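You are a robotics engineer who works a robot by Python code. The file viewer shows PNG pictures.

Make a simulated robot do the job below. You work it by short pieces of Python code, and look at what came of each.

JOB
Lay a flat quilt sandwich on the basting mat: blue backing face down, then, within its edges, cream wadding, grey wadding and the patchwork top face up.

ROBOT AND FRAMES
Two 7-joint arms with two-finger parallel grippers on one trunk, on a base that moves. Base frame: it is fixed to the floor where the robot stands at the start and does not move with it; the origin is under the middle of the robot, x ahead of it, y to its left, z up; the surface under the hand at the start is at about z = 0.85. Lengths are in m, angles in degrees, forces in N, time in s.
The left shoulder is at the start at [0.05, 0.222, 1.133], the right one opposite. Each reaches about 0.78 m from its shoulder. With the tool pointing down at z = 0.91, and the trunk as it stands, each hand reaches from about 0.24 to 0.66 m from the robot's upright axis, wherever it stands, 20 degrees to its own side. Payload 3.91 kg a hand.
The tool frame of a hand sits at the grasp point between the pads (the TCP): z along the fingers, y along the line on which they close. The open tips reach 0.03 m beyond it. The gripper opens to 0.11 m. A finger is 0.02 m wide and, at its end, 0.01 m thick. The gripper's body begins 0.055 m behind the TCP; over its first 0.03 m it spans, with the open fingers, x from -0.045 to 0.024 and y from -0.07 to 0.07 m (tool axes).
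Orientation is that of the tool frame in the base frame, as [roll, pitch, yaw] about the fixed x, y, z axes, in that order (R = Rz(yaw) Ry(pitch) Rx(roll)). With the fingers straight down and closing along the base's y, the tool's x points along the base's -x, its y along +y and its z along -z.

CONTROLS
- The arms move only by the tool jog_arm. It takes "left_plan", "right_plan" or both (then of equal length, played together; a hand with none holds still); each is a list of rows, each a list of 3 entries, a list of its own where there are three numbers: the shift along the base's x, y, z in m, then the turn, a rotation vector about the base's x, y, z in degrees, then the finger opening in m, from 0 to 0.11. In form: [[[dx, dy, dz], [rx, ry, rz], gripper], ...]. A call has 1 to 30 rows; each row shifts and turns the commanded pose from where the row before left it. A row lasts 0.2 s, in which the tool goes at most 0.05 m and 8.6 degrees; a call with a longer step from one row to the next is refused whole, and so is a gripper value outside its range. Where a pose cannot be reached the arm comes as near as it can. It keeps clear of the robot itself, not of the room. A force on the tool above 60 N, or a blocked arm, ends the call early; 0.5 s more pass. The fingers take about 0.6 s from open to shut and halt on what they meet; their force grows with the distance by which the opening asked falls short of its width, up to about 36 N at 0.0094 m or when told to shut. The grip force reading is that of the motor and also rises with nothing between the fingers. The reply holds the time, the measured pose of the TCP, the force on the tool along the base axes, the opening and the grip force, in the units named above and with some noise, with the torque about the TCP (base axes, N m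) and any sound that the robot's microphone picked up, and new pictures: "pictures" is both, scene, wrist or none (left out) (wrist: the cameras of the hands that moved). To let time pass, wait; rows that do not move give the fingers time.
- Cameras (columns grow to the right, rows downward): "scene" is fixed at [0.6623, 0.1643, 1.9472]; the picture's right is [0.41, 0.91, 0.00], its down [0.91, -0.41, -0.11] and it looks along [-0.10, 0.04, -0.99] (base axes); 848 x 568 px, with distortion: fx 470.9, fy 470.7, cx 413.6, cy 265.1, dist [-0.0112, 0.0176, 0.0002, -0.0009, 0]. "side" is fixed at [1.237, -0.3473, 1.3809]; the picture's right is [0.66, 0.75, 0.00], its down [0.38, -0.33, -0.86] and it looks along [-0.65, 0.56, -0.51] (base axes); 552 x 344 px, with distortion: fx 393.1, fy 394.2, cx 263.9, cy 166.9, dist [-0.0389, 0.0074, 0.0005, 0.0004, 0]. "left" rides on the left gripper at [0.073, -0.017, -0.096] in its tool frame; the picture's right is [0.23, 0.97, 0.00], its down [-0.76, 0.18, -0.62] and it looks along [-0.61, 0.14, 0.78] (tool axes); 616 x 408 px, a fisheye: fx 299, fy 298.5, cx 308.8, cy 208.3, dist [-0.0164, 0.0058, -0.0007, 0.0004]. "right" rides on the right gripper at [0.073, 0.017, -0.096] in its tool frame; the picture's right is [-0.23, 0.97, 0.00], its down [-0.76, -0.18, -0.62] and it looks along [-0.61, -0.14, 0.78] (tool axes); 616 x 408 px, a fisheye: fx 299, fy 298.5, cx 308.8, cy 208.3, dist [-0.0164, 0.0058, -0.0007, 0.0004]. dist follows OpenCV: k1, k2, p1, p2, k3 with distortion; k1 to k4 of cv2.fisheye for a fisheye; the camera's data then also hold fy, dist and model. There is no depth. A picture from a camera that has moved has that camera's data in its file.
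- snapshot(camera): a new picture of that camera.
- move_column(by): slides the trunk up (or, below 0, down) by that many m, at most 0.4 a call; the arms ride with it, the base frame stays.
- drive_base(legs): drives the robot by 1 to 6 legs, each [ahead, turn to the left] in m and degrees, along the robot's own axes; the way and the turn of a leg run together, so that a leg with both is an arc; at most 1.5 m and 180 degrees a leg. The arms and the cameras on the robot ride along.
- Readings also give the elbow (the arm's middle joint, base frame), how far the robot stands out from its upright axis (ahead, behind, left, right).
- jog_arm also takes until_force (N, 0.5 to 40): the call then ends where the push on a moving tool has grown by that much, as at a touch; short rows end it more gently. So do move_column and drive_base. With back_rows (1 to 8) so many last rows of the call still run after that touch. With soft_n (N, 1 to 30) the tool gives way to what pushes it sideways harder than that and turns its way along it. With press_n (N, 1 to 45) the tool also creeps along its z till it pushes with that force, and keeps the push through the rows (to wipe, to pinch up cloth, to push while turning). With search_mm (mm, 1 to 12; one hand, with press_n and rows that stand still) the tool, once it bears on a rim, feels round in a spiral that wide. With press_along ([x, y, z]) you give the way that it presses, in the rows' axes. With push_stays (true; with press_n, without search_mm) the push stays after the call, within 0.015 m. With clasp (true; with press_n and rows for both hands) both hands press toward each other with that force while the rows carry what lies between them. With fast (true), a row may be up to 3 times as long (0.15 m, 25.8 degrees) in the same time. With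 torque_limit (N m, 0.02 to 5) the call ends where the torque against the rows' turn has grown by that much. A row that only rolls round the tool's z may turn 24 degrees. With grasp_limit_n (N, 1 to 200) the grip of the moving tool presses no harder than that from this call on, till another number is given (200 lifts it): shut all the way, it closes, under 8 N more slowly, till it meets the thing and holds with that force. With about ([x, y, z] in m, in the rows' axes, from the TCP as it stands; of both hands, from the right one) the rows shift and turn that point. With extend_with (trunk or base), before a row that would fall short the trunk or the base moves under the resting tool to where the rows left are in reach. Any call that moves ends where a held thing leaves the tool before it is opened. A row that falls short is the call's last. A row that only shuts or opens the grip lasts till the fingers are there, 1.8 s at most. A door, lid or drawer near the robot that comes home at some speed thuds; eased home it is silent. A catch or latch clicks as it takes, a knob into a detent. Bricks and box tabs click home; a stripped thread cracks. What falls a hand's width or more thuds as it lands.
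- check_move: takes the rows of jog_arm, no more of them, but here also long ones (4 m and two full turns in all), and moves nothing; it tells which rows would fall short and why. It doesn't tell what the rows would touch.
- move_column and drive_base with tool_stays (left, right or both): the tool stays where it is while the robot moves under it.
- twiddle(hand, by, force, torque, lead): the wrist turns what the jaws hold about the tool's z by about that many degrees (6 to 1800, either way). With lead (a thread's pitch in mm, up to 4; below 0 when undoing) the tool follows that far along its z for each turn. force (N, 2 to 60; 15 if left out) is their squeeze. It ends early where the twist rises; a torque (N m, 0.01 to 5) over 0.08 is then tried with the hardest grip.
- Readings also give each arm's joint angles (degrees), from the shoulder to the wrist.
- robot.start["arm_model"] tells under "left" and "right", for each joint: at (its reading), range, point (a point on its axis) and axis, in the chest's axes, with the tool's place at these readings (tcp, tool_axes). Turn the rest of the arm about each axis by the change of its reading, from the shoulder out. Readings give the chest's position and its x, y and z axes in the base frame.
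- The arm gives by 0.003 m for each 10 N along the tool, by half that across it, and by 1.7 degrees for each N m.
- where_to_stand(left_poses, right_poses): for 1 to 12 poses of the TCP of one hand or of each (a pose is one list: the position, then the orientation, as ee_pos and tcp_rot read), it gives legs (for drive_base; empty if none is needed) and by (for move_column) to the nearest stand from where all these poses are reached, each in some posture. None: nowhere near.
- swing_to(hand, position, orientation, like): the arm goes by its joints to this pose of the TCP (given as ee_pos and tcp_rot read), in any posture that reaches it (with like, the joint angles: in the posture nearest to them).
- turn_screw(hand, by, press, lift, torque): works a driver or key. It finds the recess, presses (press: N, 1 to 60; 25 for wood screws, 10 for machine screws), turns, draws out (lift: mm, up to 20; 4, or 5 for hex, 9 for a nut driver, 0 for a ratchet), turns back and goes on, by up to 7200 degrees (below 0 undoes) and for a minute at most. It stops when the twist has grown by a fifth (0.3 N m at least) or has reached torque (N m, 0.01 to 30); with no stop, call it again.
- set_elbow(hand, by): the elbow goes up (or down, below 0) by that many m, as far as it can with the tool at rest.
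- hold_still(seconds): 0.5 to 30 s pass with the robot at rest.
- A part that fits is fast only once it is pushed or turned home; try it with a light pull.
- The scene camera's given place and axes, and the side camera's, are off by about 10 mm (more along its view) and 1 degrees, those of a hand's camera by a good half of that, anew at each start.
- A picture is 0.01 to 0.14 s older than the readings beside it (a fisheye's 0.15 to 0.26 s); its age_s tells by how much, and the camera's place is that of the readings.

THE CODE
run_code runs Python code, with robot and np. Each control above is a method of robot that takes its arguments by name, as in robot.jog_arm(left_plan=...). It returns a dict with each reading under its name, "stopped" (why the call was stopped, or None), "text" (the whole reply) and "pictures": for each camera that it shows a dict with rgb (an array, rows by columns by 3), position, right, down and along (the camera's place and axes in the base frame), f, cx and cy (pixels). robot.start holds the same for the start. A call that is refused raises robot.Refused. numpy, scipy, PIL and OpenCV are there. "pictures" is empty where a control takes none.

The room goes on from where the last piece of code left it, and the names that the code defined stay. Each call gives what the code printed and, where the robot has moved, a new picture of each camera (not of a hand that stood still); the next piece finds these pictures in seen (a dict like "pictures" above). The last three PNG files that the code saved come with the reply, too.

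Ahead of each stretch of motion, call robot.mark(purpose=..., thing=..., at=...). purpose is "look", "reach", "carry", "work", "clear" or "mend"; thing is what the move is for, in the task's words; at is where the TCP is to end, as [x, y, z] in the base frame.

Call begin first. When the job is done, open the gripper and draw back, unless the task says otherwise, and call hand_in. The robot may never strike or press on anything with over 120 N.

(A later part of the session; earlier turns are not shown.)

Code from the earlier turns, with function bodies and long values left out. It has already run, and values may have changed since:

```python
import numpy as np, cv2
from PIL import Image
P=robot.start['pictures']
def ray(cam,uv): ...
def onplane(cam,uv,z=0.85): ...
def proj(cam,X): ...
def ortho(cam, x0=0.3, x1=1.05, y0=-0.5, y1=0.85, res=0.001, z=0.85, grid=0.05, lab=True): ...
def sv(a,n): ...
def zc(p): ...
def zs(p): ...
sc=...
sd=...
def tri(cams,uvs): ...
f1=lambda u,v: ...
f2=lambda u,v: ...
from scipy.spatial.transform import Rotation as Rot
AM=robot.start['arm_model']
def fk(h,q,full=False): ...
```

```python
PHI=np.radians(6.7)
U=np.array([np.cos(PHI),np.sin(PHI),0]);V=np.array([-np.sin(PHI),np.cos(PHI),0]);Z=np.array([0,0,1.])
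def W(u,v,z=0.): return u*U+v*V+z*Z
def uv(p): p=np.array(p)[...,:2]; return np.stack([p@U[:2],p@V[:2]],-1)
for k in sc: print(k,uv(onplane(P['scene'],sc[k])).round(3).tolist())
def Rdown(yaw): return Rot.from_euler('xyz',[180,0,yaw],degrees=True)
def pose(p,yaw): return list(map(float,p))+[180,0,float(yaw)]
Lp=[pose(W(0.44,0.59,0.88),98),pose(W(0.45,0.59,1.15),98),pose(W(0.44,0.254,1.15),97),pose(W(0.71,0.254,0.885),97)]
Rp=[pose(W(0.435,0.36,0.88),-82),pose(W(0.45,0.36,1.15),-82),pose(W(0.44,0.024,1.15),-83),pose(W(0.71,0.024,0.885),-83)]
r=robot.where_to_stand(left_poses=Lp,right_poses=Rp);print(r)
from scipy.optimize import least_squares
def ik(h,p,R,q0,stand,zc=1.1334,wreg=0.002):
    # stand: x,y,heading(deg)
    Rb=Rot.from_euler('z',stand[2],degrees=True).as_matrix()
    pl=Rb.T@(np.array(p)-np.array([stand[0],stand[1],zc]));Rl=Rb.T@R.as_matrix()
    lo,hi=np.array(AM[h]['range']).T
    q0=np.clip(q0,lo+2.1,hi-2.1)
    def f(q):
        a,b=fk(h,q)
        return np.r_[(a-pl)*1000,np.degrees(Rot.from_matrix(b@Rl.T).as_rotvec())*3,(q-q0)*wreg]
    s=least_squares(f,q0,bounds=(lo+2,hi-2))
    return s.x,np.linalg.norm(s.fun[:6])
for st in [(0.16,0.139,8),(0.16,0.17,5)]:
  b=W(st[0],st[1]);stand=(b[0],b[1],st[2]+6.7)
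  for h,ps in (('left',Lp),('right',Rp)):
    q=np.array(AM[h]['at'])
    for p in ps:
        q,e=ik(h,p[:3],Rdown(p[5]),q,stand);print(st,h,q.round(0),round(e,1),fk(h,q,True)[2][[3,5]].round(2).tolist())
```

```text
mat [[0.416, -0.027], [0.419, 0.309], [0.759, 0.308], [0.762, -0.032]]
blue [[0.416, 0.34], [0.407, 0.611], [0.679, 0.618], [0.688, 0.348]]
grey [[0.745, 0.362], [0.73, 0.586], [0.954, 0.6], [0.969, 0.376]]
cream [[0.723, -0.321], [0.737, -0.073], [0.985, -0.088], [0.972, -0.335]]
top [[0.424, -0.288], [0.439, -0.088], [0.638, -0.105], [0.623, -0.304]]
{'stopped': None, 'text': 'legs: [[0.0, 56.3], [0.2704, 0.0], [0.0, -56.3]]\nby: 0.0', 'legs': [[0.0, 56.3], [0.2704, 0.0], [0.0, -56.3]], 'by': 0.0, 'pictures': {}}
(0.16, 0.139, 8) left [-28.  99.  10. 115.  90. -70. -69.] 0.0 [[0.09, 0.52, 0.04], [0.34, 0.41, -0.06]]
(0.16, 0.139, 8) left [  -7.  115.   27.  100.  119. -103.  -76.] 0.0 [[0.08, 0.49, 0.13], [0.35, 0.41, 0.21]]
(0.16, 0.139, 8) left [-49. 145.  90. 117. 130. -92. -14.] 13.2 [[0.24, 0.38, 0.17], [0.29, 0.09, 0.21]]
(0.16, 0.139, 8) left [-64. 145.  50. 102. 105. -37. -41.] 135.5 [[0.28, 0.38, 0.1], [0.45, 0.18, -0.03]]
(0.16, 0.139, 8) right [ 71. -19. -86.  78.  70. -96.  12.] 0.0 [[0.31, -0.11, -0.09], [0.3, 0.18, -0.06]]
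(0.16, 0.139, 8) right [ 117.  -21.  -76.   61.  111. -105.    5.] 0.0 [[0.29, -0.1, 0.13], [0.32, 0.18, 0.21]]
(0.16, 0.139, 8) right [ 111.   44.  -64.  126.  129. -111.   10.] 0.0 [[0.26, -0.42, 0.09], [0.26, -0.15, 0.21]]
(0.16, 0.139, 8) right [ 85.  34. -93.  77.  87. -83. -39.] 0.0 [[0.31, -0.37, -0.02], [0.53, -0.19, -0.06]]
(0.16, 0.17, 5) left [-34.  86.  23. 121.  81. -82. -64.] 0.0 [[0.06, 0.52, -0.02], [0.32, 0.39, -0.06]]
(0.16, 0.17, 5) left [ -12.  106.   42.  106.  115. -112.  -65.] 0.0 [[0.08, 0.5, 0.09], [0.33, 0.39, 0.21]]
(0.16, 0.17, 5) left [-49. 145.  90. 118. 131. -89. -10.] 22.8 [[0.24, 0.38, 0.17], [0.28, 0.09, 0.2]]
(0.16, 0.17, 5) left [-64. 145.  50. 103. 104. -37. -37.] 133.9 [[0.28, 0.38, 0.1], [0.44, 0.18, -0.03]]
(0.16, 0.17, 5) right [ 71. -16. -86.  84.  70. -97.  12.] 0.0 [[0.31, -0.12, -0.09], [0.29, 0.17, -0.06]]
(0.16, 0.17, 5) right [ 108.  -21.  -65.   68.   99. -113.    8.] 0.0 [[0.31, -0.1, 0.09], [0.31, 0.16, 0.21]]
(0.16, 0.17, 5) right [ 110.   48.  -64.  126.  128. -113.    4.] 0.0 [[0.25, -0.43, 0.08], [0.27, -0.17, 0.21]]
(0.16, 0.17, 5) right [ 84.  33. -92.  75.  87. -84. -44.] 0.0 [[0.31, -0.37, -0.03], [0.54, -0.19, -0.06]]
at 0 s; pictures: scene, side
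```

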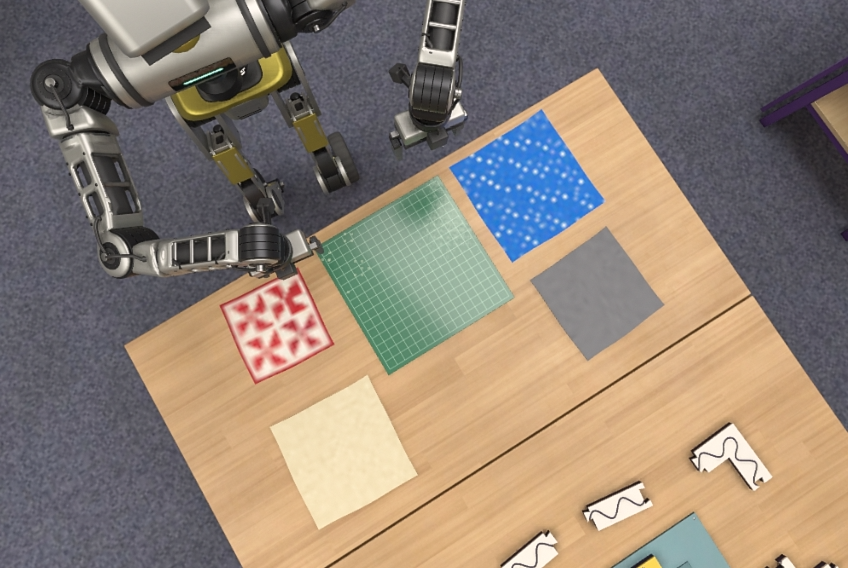

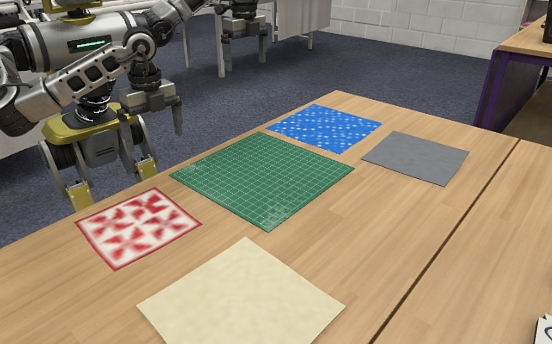

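```python
import pickle
S=dict(robot.start)
VIEWS=[('start',k,v) for k,v in P.items()]
def upd(r,show=True):
    global S
    S.update({k:v for k,v in r.items() if k!='pictures'})
    if show:
        print('t',r.get('clock'),'stopped',r['stopped'],'base',r.get('robot x, y, heading'),'chest',r.get('chest position'))
        for h in ('left','right'):
            p=r[h+'_ee_pos'];print(' ',h,np.array(p),'uv',uv(p),'rot',r[h+'_tcp_rot'],'F',r[h+'_contact_force'],'gap',r[h+'_finger_gap'],r[h+'_finger_force'],'q',r[h+'_joint angles'])
    return r
def simlegs(st,legs):
    x,y,h=st;h=np.radians(h)
    for d,t in legs:
        t=np.radians(t);c=d*np.sinc(t/2/np.pi)
        x+=c*np.cos(h+t/2);y+=c*np.sin(h+t/2);h+=t
    return np.array([x,y,np.degrees(h)])
tgt=W(0.15,0.17);H=13.7;st=S['robot x, y, heading']
mk=lambda p:[[0.03,p[0]],[p[1],0],[0.03,H-st[2]-p[0]]]
s=least_squares(lambda p:simlegs(st,mk(p))[:2]-tgt[:2],[55,0.17]);legs=[[round(float(a),4),round(float(b),1)] for a,b in mk(s.x)];print(legs,simlegs(st,legs))
robot.mark(purpose='reach',thing='blue backing',at=[0.37,0.52,1.0])
r=upd(robot.drive_base(legs=legs));print(r['text'])
```

```text
[[0.03, 61.5], [0.173, 0.0], [0.03, -47.7]] [ 0.1292  0.1863 13.7   ]
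t 6.4 stopped None base [0.1317, 0.1837, 13.6] chest [0.1315, 0.186, 1.1332]
  left [0.4129 0.5895 1.0887] uv [0.4789 0.5373] rot [179.9, 0.0, -166.5] F [0.4, -0.4, -0.3] gap 0.1098 0.1 q [-17.6, 121.2, 29.6, 111.2, 120.8, -87.3, 33.3]
  right [0.577  0.2816 0.9999] uv [0.6059 0.2124] rot [180.0, -0.1, -166.7] F [0.0, -0.5, 0.2] gap 0.11 0.0 q [78.2, 9.4, -63.1, 84.7, 75.0, -113.1, 69.4]
clock: 6.4
left_ee_pos: [0.4129, 0.5895, 1.0887]
left_tcp_rot: [179.9, 0.0, -166.5]
left_contact_force: [0.4, -0.4, -0.3]
left_moment: [0.01, 0.04, 0.0]
left_finger_gap: 0.1098
left_finger_force: 0.1
left_joint angles: [-17.6, 121.2, 29.6, 111.2, 120.8, -87.3, 33.3]
left_elbow: [0.1372, 0.6737, 1.2817]
right_ee_pos: [0.577, 0.2816, 0.9999]
right_tcp_rot: [180.0, -0.1, -166.7]
right_contact_force: [0.0, -0.5, 0.2]
right_moment: [-0.01, 0.02, 0.04]
right_finger_gap: 0.11
right_finger_force: 0.0
right_joint angles: [78.2, 9.4, -63.1, 84.7, 75.0, -113.1, 69.4]
right_elbow: [0.5282, 0.0227, 1.081]
trunk travel left (down, up): [-0.375, 0.107]
robot x, y, heading: [0.1317, 0.1837, 13.6]
stands out: [0.499, 0.293, 0.545, 0.321]
chest position: [0.1315, 0.186, 1.1332]
chest axes: [[0.9726, 0.2327, 0.0003], [-0.2327, 0.9726, 0.0], [-0.0003, -0.0001, 1.0]]
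at 6 s; pictures: scene, right, left, side
```

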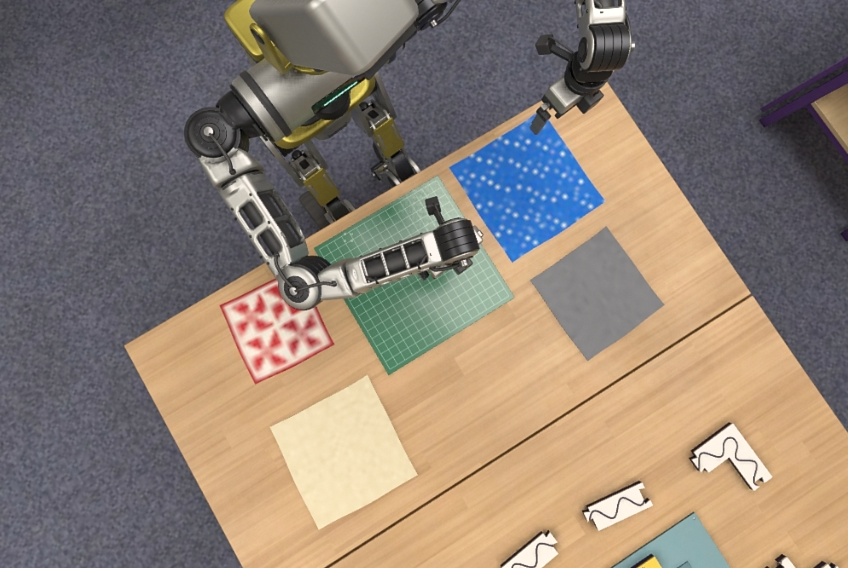

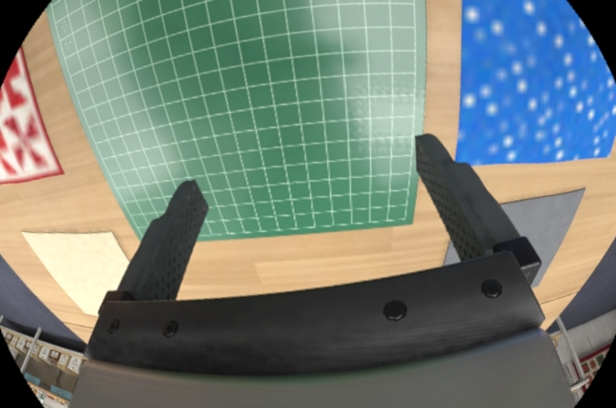

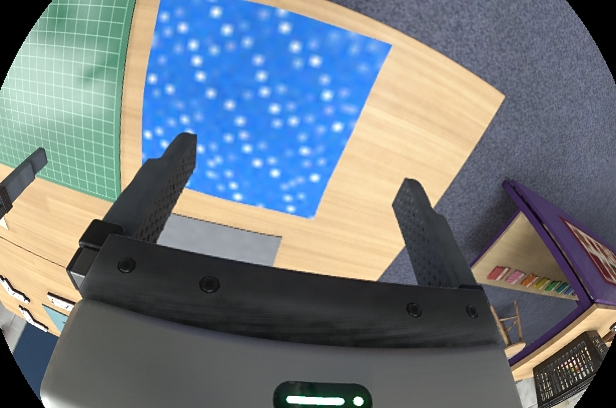

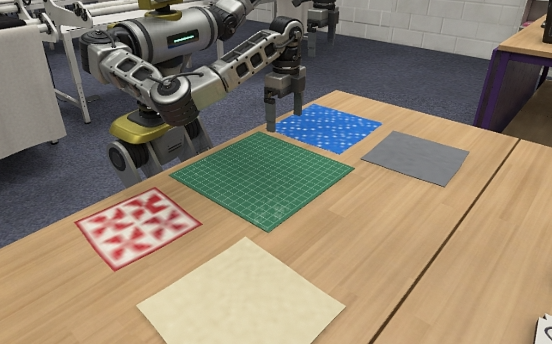

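```python
for k,v in seen.items(): VIEWS.append(('A',k,v))
def cur(h): return np.array(S[h+'_ee_pos']),Rot.from_euler('xyz',S[h+'_tcp_rot'],degrees=True)
def longrows(h,wps,start=None):
    p,R=start or cur(h);rows=[]
    for (q,Rq,g) in wps:
        rows.append([list(map(float,np.array(q)-p)),list(map(float,np.degrees((Rq*R.inv()).as_rotvec()))),float(g)]);p=np.array(q);R=Rq
    return rows
Lw=[(W(0.432,0.59,0.91),Rdown(98.6),.03),(W(0.432,0.59,0.88),Rdown(98.6),.03),(W(0.46,0.59,1.15),Rdown(98),0),(W(0.44,0.254,1.15),Rdown(97),0),(W(0.71,0.254,0.885),Rdown(97),0)]
Rw=[(W(0.438,0.36,0.91),Rdown(-81.4),.03),(W(0.438,0.36,0.88),Rdown(-81.4),.03),(W(0.466,0.36,1.15),Rdown(-82),0),(W(0.44,0.024,1.15),Rdown(-83),0),(W(0.71,0.024,0.885),Rdown(-83),0)]
r=robot.check_move(left_plan=longrows('left',Lw),right_plan=longrows('right',Rw));print(r)
```

```text
{'stopped': None, 'text': 'left hand would fall short: row 4, 5 (row 4: joint 2 at its end (1 is at the shoulder); short by 0.038 m and 0.0 degrees; another posture of the arm reaches the last pose; with extend_with the robot looks for a place from which the rows are in reach)', 'left hand would fall short': 'row 4, 5 (row 4: joint 2 at its end (1 is at the shoulder); short by 0.038 m and 0.0 degrees; another posture of the arm reaches the last pose; with extend_with the robot looks for a place from which the rows are in reach)', 'pictures': {}}
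at 6 s; pictures: scene, side
```

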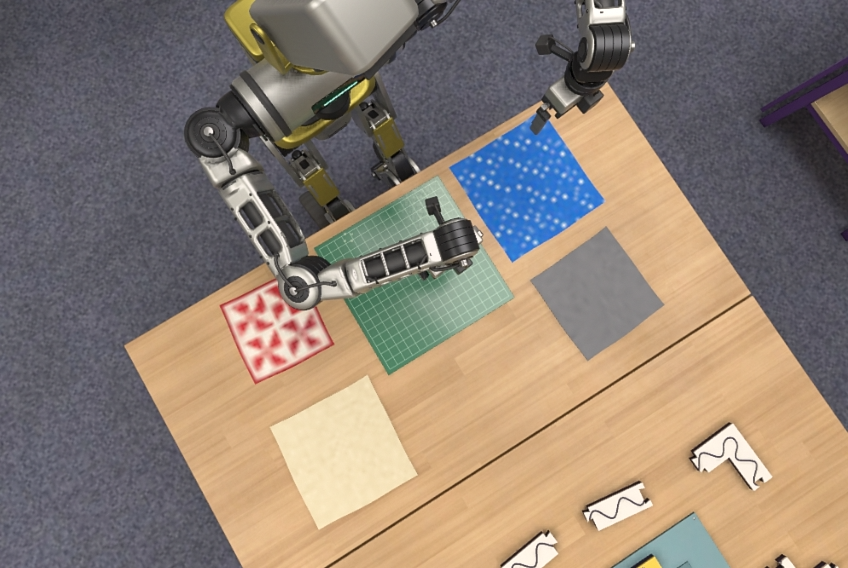

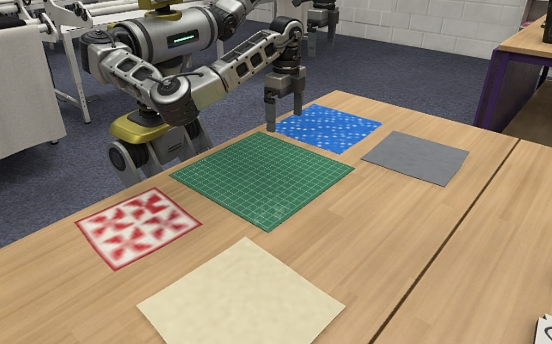

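```python
stand=[0.1315,0.186,13.5]
rng=np.random.default_rng(0)
def manifold(h,p,R,stand,zc,n=60):
    lo,hi=np.array(AM[h]['range']).T;out=[]
    for i in range(n):
        q0=rng.uniform(lo+5,hi-5)
        q,e=ik(h,p,R,q0,stand,zc)
        if e<0.5: out.append(np.r_[q,fk(h,q,True)[2][3]*100])
    out=np.array(out)
    return out[np.argsort(out[:,0])] if len(out) else out
for zc_ in (1.133,1.22):
  for i in (0,2,3):
    m=manifold('left',Lw[i][0],Lw[i][1],stand,zc_,40);print(zc_,i);print(m[::2].round(0))
```

```text
1.133 0
[[ -64.   91.   57.  121.   87.  -84.  -63.    7.   52.   -0.]
 [ -41.   92.   34.  121.  -93.   83.  117.    7.   52.    0.]
 [ -24.   93.   16.  121.  -92.   81.  117.    8.   52.    1.]
 [ -18.  120.   -8.  121.  -75.   53.  114.   11.   48.   14.]
 [   3.   65.    6.  121. -108.  109.  112.    8.   49.  -12.]
 [  55.   89.  -62.  121.   86.  -85.  -63.    7.   52.   -0.]
 [ 104.   89. -111.  121.  -93.   84.  117.    7.   52.   -0.]
 [ 114.  -21.  121.  121.   80.   61.   -6.   31.   13.   11.]
 [ 122.   89. -129.  121.  -93.   84.  117.    7.   52.    0.]
 [ 136.   -1.  143.  121. -128.  -33. -170.   27.   23.   20.]
 [ 138.    1.  145.  121.   48.   31.   14.   26.   24.   21.]]
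1.133 2
[[ -26.  110.   53.  101.  114. -110.  -66.   11.   50.   10.]
 [ -13.  116.   35.  101.  119. -103.  -70.   10.   49.   13.]
 [  -6.  121.   23.  101.  124.  -97.  -74.    9.   47.   16.]
 [   0.  145.   -2.  101.  -36.   80.   89.    7.   39.   24.]
 [   0.  145.   -2.  101.  -36.   80.   89.    7.   39.   24.]
 [ 146.   71. -116.  101.  -68.  113.  115.   12.   50.    9.]
 [ 146.   71. -116.  101.  -68.  113.  115.   12.   50.    9.]
 [ 146.   71. -116.  102.  112. -113.  -65.   12.   50.    9.]
 [ 147.  -21.  118.  101.   39.   82.   22.   21.   13.   23.]
 [ 152.   70. -124.  101.  -66.  111.  114.   11.   50.   10.]]
1.133 3
[[ 106.   21.  -63.  111.  117. -113.    3.   32.   31.    9.]
 [ 109.   22.  -67.  111.  119. -110.    1.   32.   32.   10.]
 [ 130.   26.  -89.  111.  -50.   94.  170.   26.   33.   18.]
 [ 132.   26.  -92.  111.  131.  -92.  -11.   26.   33.   18.]
 [ 135.   26.  -95.  111.  -47.   90.  167.   25.   33.   19.]
 [ 168.   12. -132.  111.  -18.   70.  137.   12.   27.   29.]]
1.22 0
[[ -54.  101.   25.  116.   82.  -61.  -60.   11.   51.    2.]
 [ -45.  108.   11.  116.  -94.   54.  121.   13.   50.    5.]
 [  -3.   42.   10.  116. -134.  113.   96.    6.   42.  -22.]
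 [  -2.   72.  -11.  116. -112.   87.  113.    7.   50.  -10.]
 [  14.   81.  -34.  116. -106.   77.  117.    8.   51.   -5.]
 [  37.  -21.   59.  116.  -46. -113. -167.   23.   13.  -22.]
 [  41.   84.  -63.  116. -104.   73.  118.    9.   52.   -3.]
 [  60.   85.  -83.  116.   77.  -71.  -62.    9.   52.   -2.]
 [  79.   85. -103.  116.   78.  -69.  -61.    9.   52.   -1.]
 [  96.  -21.  121.  116.  -82.  -62.  169.   33.   13.    2.]
 [  96.  -21.  121.  116.  -82.  -62.  169.   33.   13.    2.]
 [ 107.  -13.  133.  116.  -89.  -48.  168.   33.   17.    7.]
 [ 117.   -2.  144.  116.   81.   33.  -11.   32.   22.   12.]
 [ 118.   82. -145.  116.  -99.   64.  120.   11.   52.    1.]
 [ 118.   -1.  145.  116.   79.   31.  -10.   32.   23.   12.]]
1.22 2
[[ -47.  101.   66.  111.  -76.  104.  116.   11.   51.    4.]
 [ -13.  110.   24.  111.  112.  -92.  -68.    9.   50.   10.]
 [  -6.  119.   11.  111.  -62.   83.  108.    9.   48.   14.]
 [  -5.  145.   -9.  111.  -38.   62.   90.    9.   40.   24.]
 [  -5.  145.   -9.  111.  -38.   62.   90.    9.   40.   24.]
 [  -5.  145.   -9.  111.  -38.   62.   90.    9.   40.   24.]
 [  -4.  128.    3.  111.  125.  -76.  -77.    8.   46.   18.]
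 [ 102.   80.  -79.  111.  100. -110.  -62.   12.   51.    2.]
 [ 140.  -21.  122.  111.   48.   69.   16.   24.   13.   21.]
 [ 140.  -21.  122.  111.   48.   69.   16.   24.   13.   21.]
 [ 159.   -3.  145.  111.   17.   54.   42.   17.   22.   27.]]
1.22 3
[[  89.   21.  -63.  121.  103. -113.    6.   33.   31.    0.]
 [ 111.   27.  -85.  121.  113.  -93.   -1.   31.   34.   10.]
 [ 129.   26. -103.  121.  123.  -78.   -9.   27.   33.   17.]
 [ 131.   25. -105.  121.  -55.   76.  170.   26.   33.   18.]
 [ 131.   25. -105.  121.  -55.   76.  170.   26.   33.   18.]
 [ 133.   25. -106.  121.  -54.   75.  169.   26.   33.   18.]
 [ 164.    5. -137.  121.  -18.   52.  136.   15.   24.   28.]]
at 6 s; pictures: none, as the robot has not moved
```

```python
ph=W(0.445,0.588,0.97);Rh=Rdown(98.6)
q0=np.array(S['left_joint angles'])
for like in ([100,85,-100,120,90,-85,-62],[120,80,-120,120,90,-80,-62]):
    q,e=ik('left',ph,Rh,np.array(like,float),stand,wreg=0.02);print(q.round(0),e)
    for s in np.linspace(0,1,9):
        p,R,pts=fk('left',q0+(q-q0)*s,True);print('  ',p+[0,0,1.133],R[:,2].round(2),pts[3].round(2))
```

```text
[103.  87. -98. 119.  93. -94. -62.] 0.001401343309239426
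   [0.3658 0.328  1.089 ] [-0.  0. -1.] [0.12 0.47 0.15]
   [0.3475 0.3787 1.086 ] [ 0.03  0.02 -1.  ] [0.08 0.49 0.14]
   [0.3283 0.4136 1.0719] [ 0.04 -0.   -1.  ] [0.04 0.5  0.12]
   [0.3143 0.4316 1.0496] [ 0.04 -0.04 -1.  ] [0.03 0.51 0.09]
   [0.3084 0.4342 1.0242] [ 0.04 -0.08 -1.  ] [0.02 0.51 0.06]
   [0.3107 0.425  1.0007] [ 0.03 -0.11 -0.99] [0.03 0.52 0.03]
   [0.3188 0.4093 0.983 ] [ 0.01 -0.11 -0.99] [0.04 0.52 0.01]
   [0.3294 0.3928 0.9726] [ 0.   -0.07 -1.  ] [0.06 0.52 0.  ]
   [0.3402 0.381  0.9696] [ 0. -0. -1.] [0.09 0.52 0.01]
[ 123.   86. -118.  119.   94.  -93.  -63.] 0.001747004702839555
   [0.3658 0.328  1.089 ] [-0.  0. -1.] [0.12 0.47 0.15]
   [0.3448 0.3843 1.0868] [ 0.03  0.01 -1.  ] [0.07 0.49 0.14]
   [0.323  0.4211 1.0709] [ 0.05 -0.02 -1.  ] [0.04 0.5  0.11]
   [0.3084 0.4372 1.0451] [ 0.05 -0.07 -1.  ] [0.02 0.51 0.08]
   [0.3044 0.4353 1.0168] [ 0.05 -0.12 -0.99] [0.01 0.51 0.05]
   [0.3096 0.4212 0.9926] [ 0.03 -0.15 -0.99] [0.02 0.52 0.02]
   [0.3199 0.4023 0.9764] [ 0.02 -0.15 -0.99] [0.04 0.52 0.  ]
   [0.3311 0.3867 0.969 ] [ 0.  -0.1 -1. ] [0.07 0.52 0.  ]
   [0.3402 0.381  0.9696] [ 0.  0. -1.] [0.09 0.52 0.01]
at 6 s; pictures: none, as the robot has not moved
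```

```python
ph=W(0.436,0.588,0.95)
robot.mark(purpose='reach',thing='blue backing',at=W(0.432,0.59,0.88).tolist())
r=upd(robot.swing_to(hand='left',position=ph.tolist(),orientation=[180,0,98.6],like=[115,86,-112,119,93,-92,-62]))
r=robot.check_move(left_plan=longrows('left',Lw),right_plan=longrows('right',Rw));print(r['text'])
```

```text
t 11.0 stopped None base [0.1318, 0.1837, 13.5] chest [0.1325, 0.1859, 1.135]
  left [0.3632 0.6339 0.9511] uv [0.4347 0.5872] rot [-179.9, -0.2, 98.7] F [-0.2, 0.1, -0.2] gap 0.1098 0.1 q [64.4, 88.7, -63.0, 121.2, 90.2, -91.6, -62.4]
  right [0.5772 0.2815 0.9997] uv [0.6061 0.2122] rot [180.0, -0.1, -166.7] F [0.1, -0.2, 0.8] gap 0.11 0.0 q [78.1, 9.5, -63.2, 84.7, 74.8, -113.0, 69.4]
every row is in reach
at 11 s; pictures: scene, left, side
```

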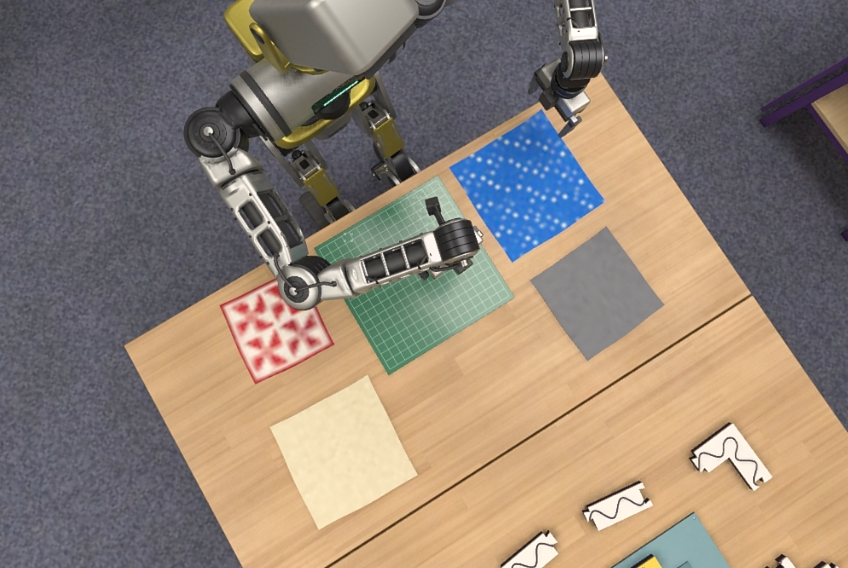

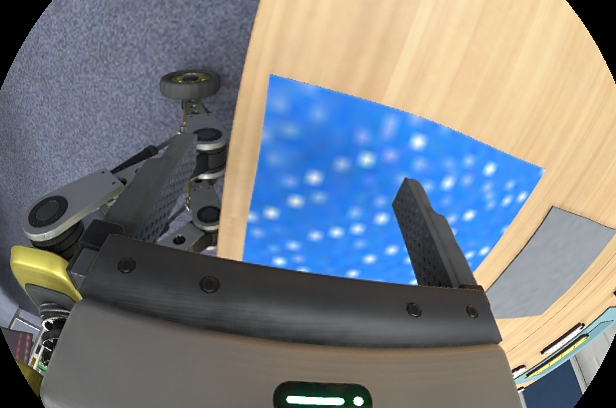

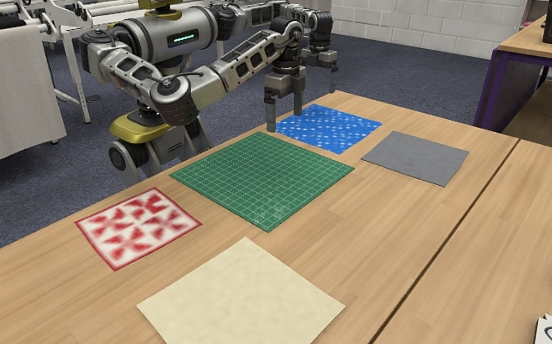

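```python
VIEWS.append(('B','left',seen['left']))
from scipy.spatial.transform import Slerp
CMD={}
def cmdstate(h):
    return CMD.get(h) or (*cur(h),S[h+'_finger_gap'])
def torows(h,poses):
    p,R,_=cmdstate(h);rows=[]
    for q,Rq,g in poses:
        rows.append([[float(a) for a in np.array(q)-p],[float(a) for a in np.degrees((Rq*R.inv()).as_rotvec())],float(np.clip(g,0,0.11))]);p=np.array(q);R=Rq
    return rows
def ease(n,a=0.25):
    # trapezoid speed profile, n steps -> s in (0,1]
    t=(np.arange(n)+.5)/n;w=np.minimum(1,np.minimum(t,1-t)/a+0.15);return np.cumsum(w)/w.sum()
def line(h,p1,R1,g1,n,via=None,g0=None):
    p0,R0,gg=cmdstate(h);g0=gg if g0 is None else g0
    sl=Slerp([0,1],Rot.concatenate([R0,R1]));out=[]
    for s in ease(n):
        s=min(s,1.)
        p=p0+(p1-p0)*s if via is None else (1-s)**2*p0+2*s*(1-s)*via+s*s*p1
        out.append((p,sl(s),g0+(g1-g0)*s))
    return out
def go(L=None,R=None,keep=True,show=True,**kw):
    a={}
    if L is not None: a['left_plan']=torows('left',L)
    if R is not None: a['right_plan']=torows('right',R)
    r=upd(robot.jog_arm(**a,**kw),show)
    for h,pl in (('left',L),('right',R)):
        if pl is not None:
            if keep and not r['stopped']: CMD[h]=pl[-1]
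            else: CMD.pop(h,None)
    extra=[l for l in r['text'].split('\n') if not any(l.startswith(k) for k in ('clock','left_','right_','trunk travel','robot x','stands','chest'))]
    if extra: print(extra)
    return r
robot.mark(purpose='reach',thing='blue backing',at=W(0.438,0.362,0.88).tolist())
n=16
r=go(line('left',W(0.434,0.588,0.905),Rdown(98.6),0.032,n),line('right',W(0.44,0.364,0.905),Rdown(-81.4),0.032,n,via=W(0.47,0.33,0.98)))
```

```text
t 14.8 stopped None base [0.1318, 0.1837, 13.5] chest [0.1324, 0.1854, 1.1307]
  left [0.364  0.6358 0.9037] uv [0.4357 0.589 ] rot [179.8, 0.0, 98.5] F [-0.2, -0.3, 0.2] gap 0.0324 0.0 q [59.3, 88.7, -66.5, 120.8, 85.7, -84.0, -62.8]
  right [0.3942 0.4115 0.905 ] uv [0.4395 0.3627] rot [179.9, 0.1, -81.0] F [-0.7, 0.6, -0.5] gap 0.0321 0.2 q [82.3, -14.4, -90.3, 84.3, 82.5, -90.8, 13.2]
["left joints allow a turn about the tool's z of: [110.0, -230.0]", "right joints allow a turn about the tool's z of: [170.0, -180.0]"]
at 15 s; pictures: scene, right, left, side
```

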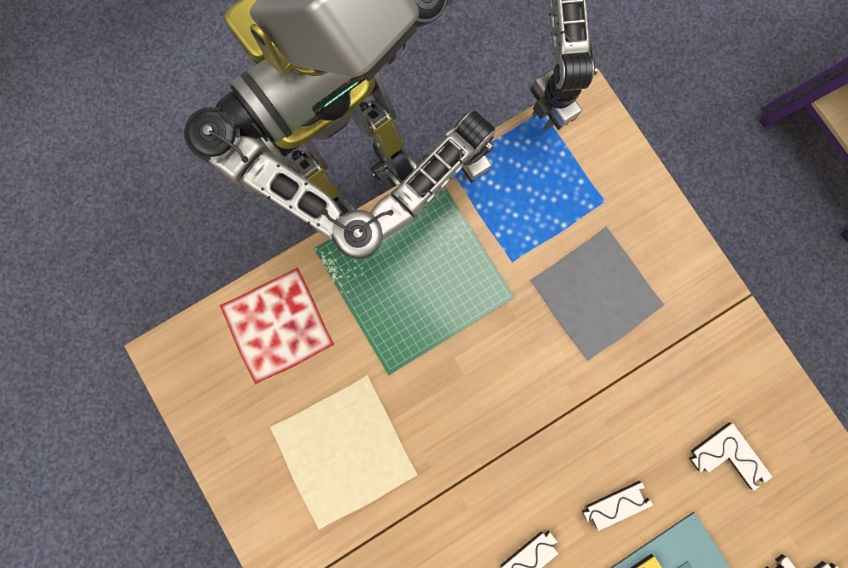

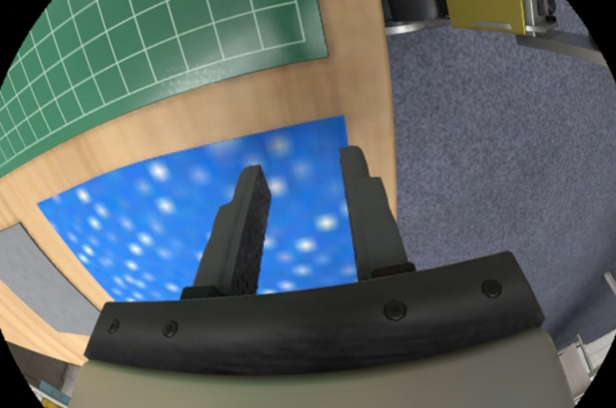

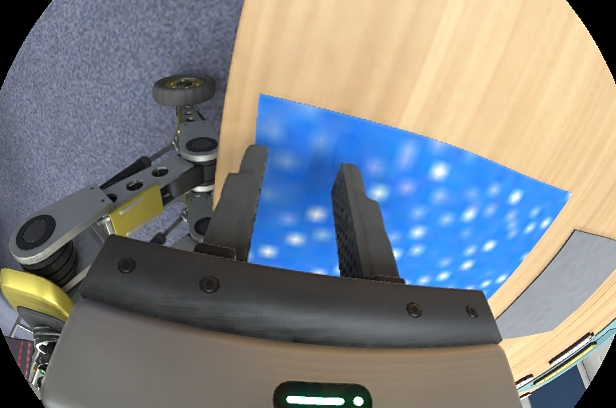

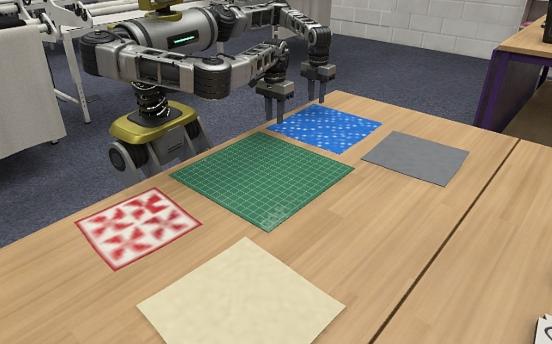

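```python
for k in ('left','right'): VIEWS.append(('C',k,seen[k]))
from scipy.ndimage import map_coordinates, gaussian_filter1d
def sample(cam,X):
    p=proj(cam,X);im=cam['rgb'].astype(float)
    ok=(p[:,0]>2)&(p[:,0]<im.shape[1]-3)&(p[:,1]>2)&(p[:,1]<im.shape[0]-3)
    return np.stack([map_coordinates(im[...,c],[p[:,1],p[:,0]],order=1,mode='nearest') for c in range(3)],1),ok
def edgepts(cam,a,b,z,ss,win=0.014,inward=None):
    # edge points along a->b at distances ss; colour step search
    d=(b-a)/np.linalg.norm(b-a);n=np.array([-d[1],d[0]]);out=[]
    ts=np.arange(-win,win+1e-9,0.0002)
    for s in ss:
        X=a+d*s+ts[:,None]*n;X=np.c_[X,np.full(len(ts),z)]
        c,ok=sample(cam,X)
        if not ok.all(): continue
        pp=proj(cam,X[[0,-1]]);ppm=np.linalg.norm(pp[1]-pp[0])/len(ts)
        g=np.linalg.norm(gaussian_filter1d(c,max(2,0.9/ppm),axis=0,order=1,mode='nearest'),axis=1)
        i=np.argmax(g[3:-3])+3;out.append(X[i,:2])
    return np.array(out)
def fitline(p):
    best=None
    for i in range(len(p)):
        for j in range(i+2,len(p)):
            d=p[j]-p[i];d/=np.linalg.norm(d);n=np.array([-d[1],d[0]]);inl=np.abs((p-p[i])@n)<0.0007
            if best is None or inl.sum()>best.sum(): best=inl
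    q=p[best];c=q.mean(0);d=np.linalg.svd(q-c)[2][0];return c,d,best.mean()
def corner(cam,quad,i,z,win=0.014,L=0.035):
    a=quad[i];ls=[]
    for b in (quad[i-1],quad[(i+1)%4]):
        p=edgepts(cam,a,b,z,np.linspace(0.008,L,14),win)
        if len(p)<8: return None
        c,d,f=fitline(p);e=(b-a)/np.linalg.norm(b-a)
        if f<0.6 or abs(d@e)<0.99: return None
        ls.append((c,d))
    t=np.linalg.solve(np.c_[ls[0][1],-ls[1][1]],ls[1][0]-ls[0][0]);return ls[0][0]+t[0]*ls[0][1]
Q={k:onplane(P['scene'],sc[k])[:,:2] for k in sc}
Qs={k:onplane(P['side'],sd[k])[:,:2] for k in sd}
Qs['cream']=np.r_[Qs['cream'],[Qs['cream'][0]+Qs['cream'][2]-Qs['cream'][1]]]
OBS=[];tiles=[]
for vi,(tag,k,cam) in enumerate(VIEWS):
    im=cam['rgb'].copy()
    for name in Q:
        quad=Qs[name] if k=='side' else Q[name]
        for i in range(4):
            c=corner(cam,quad,i,0.85)
            if c is None: continue
            q2=quad+(c-quad[i]);c=corner(cam,q2,i,0.85,0.005)
            if c is None: continue
            px=proj(cam,[[c[0],c[1],0.85]])[0];OBS.append((vi,name,i,px))
            print(tag,k,name,i,((c-Q[name][i])*1000).round(1))
            cv2.circle(im,tuple(int(round(a)) for a in px),4,(255,0,255),1)
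    if k in('left','right'): tiles.append(im)
while len(tiles)%3: tiles.append(tiles[0]*0)
sv(np.vstack([np.hstack(tiles[i:i+3]) for i in range(0,len(tiles),3)]),'a.png')
for k,n in (('left','b.png'),('right','c.png')):
    a=np.vstack([VIEWS[[i for i,v in enumerate(VIEWS) if v[0]==t and v[1]==k][0]][2]['rgb'][120:240,160:460] for t in ('A','C')])
    Image.fromarray(a).resize((1500,1200),Image.BICUBIC).save(n)
```

```text
start scene mat 0 [ 5.1 -5.8]
start scene mat 1 [-3.6 -2.5]
start scene mat 2 [2.4 2. ]
start scene mat 3 [ 0.7 -0.7]
start scene blue 0 [-1.2  0. ]
start scene blue 1 [-1.6 -0.6]
start scene blue 2 [-1.1  0.2]
start scene blue 3 [-0.4 -0.9]
start scene grey 0 [-1.8 -1.7]
start scene grey 1 [-1.5  0.2]
start scene grey 2 [0.6 0.2]
start scene grey 3 [ 0.5 -1.1]
start scene cream 0 [-0.4 -0.9]
start scene cream 1 [-0.9 -0.6]
start scene cream 2 [-0.5 -0.1]
start scene cream 3 [ 0.  -0.8]
start scene top 0 [4.7 5.5]
start scene top 1 [14.7 -6.4]
start scene top 2 [-5.9 -6.6]
start scene top 3 [-6.6  4.8]
start right mat 0 [5.9 8.4]
start right mat 2 [6.2 8.1]
start right grey 3 [9.6 2.2]
start right top 0 [-1.3  6.9]
start right top 1 [0.9 5.8]
start right top 2 [-6.6  5. ]
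start left mat 0 [ 8.4 -0.2]
start left blue 0 [ 4.2 -0.7]
start left blue 1 [  6.3 -10.2]
start left blue 3 [-2.6 -4.9]
start left cream 0 [-0.7  3.2]
start left cream 3 [-4.  -1.2]
start left top 1 [7.  1.2]
start left top 2 [-9.1 -0.7]
start side mat 0 [9.7 7.2]
start side mat 1 [-1.6 21.5]
start side mat 2 [ 4.1 27. ]
start side mat 3 [ 7.  15.3]
start side blue 2 [-0.4 32.6]
start side blue 3 [ 1.9 21.4]
start side grey 0 [-1.2 22.2]
start side grey 1 [-2.9 34.4]
start side grey 2 [ 3.9 38.6]
start side grey 3 [ 4.9 26.7]
start side cream 0 [ 3.5 16.7]
start side cream 1 [ 1.7 18.2]
start side cream 2 [ 3.2 20.1]
start side top 0 [15.1 20.9]
start side top 1 [14.9  8. ]
start side top 2 [-0.6  9.3]
A scene mat 1 [-0.1 -2.5]
A scene mat 2 [2.2 2.6]
A scene mat 3 [ 0.7 -0.9]
A scene blue 0 [-1.2  0.2]
A scene blue 2 [-1.   0.2]
A scene blue 3 [-0.4 -1. ]
A scene grey 0 [-1.8 -1.8]
A scene grey 1 [-1.4  0.1]
A scene grey 2 [0.6 0.1]
A scene grey 3 [ 0.5 -1.2]
A scene cream 0 [-0.3 -0.8]
A scene cream 1 [-0.8 -0.5]
A scene cream 2 [-0.5 -0.1]
A scene cream 3 [ 0.  -0.8]
A scene top 0 [4.6 5.6]
A scene top 2 [-6.  -6.6]
A scene top 3 [-6.4  5. ]
A right mat 2 [2.7 5.7]
A right grey 1 [-0.  10.5]
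A right cream 0 [-2.7  4.6]
A right cream 1 [-0.4  1.9]
A right cream 3 [-4.7  2.7]
A right top 2 [-1.4 -1.1]
A left blue 1 [ 2.7 -0.1]
A left blue 2 [-2.6 -2.1]
A left grey 1 [-4.1 -3.4]
A side mat 0 [9.5 7.2]
A side mat 1 [-1.7 21.4]
A side mat 2 [ 4.1 26.9]
A side mat 3 [ 6.1 15.4]
A side blue 2 [-0.2 32.7]
A side blue 3 [ 1.9 21.4]
A side grey 0 [-1.3 22.7]
A side grey 1 [-2.7 33.5]
A side grey 2 [ 3.8 39.1]
A side grey 3 [ 5.2 25.7]
A side cream 0 [ 3.6 16.7]
A side cream 1 [ 1.7 18.3]
A side cream 2 [ 3.1 20.2]
A side top 0 [15.2 21. ]
A side top 1 [14.8  8.2]
A side top 2 [-0.5  9.1]
B left blue 1 [-4.8 -1.4]
B left blue 2 [-15.1  -4.3]
B left grey 1 [-15.1  -4.5]
C left blue 1 [-5.5  0.8]
C left blue 2 [4.1 3.1]
C right blue 3 [2.5 6.2]
C right grey 0 [-0.4  3.7]
C right grey 2 [6.7 6.4]
at 15 s; pictures: a.png, b.png, c.png
```

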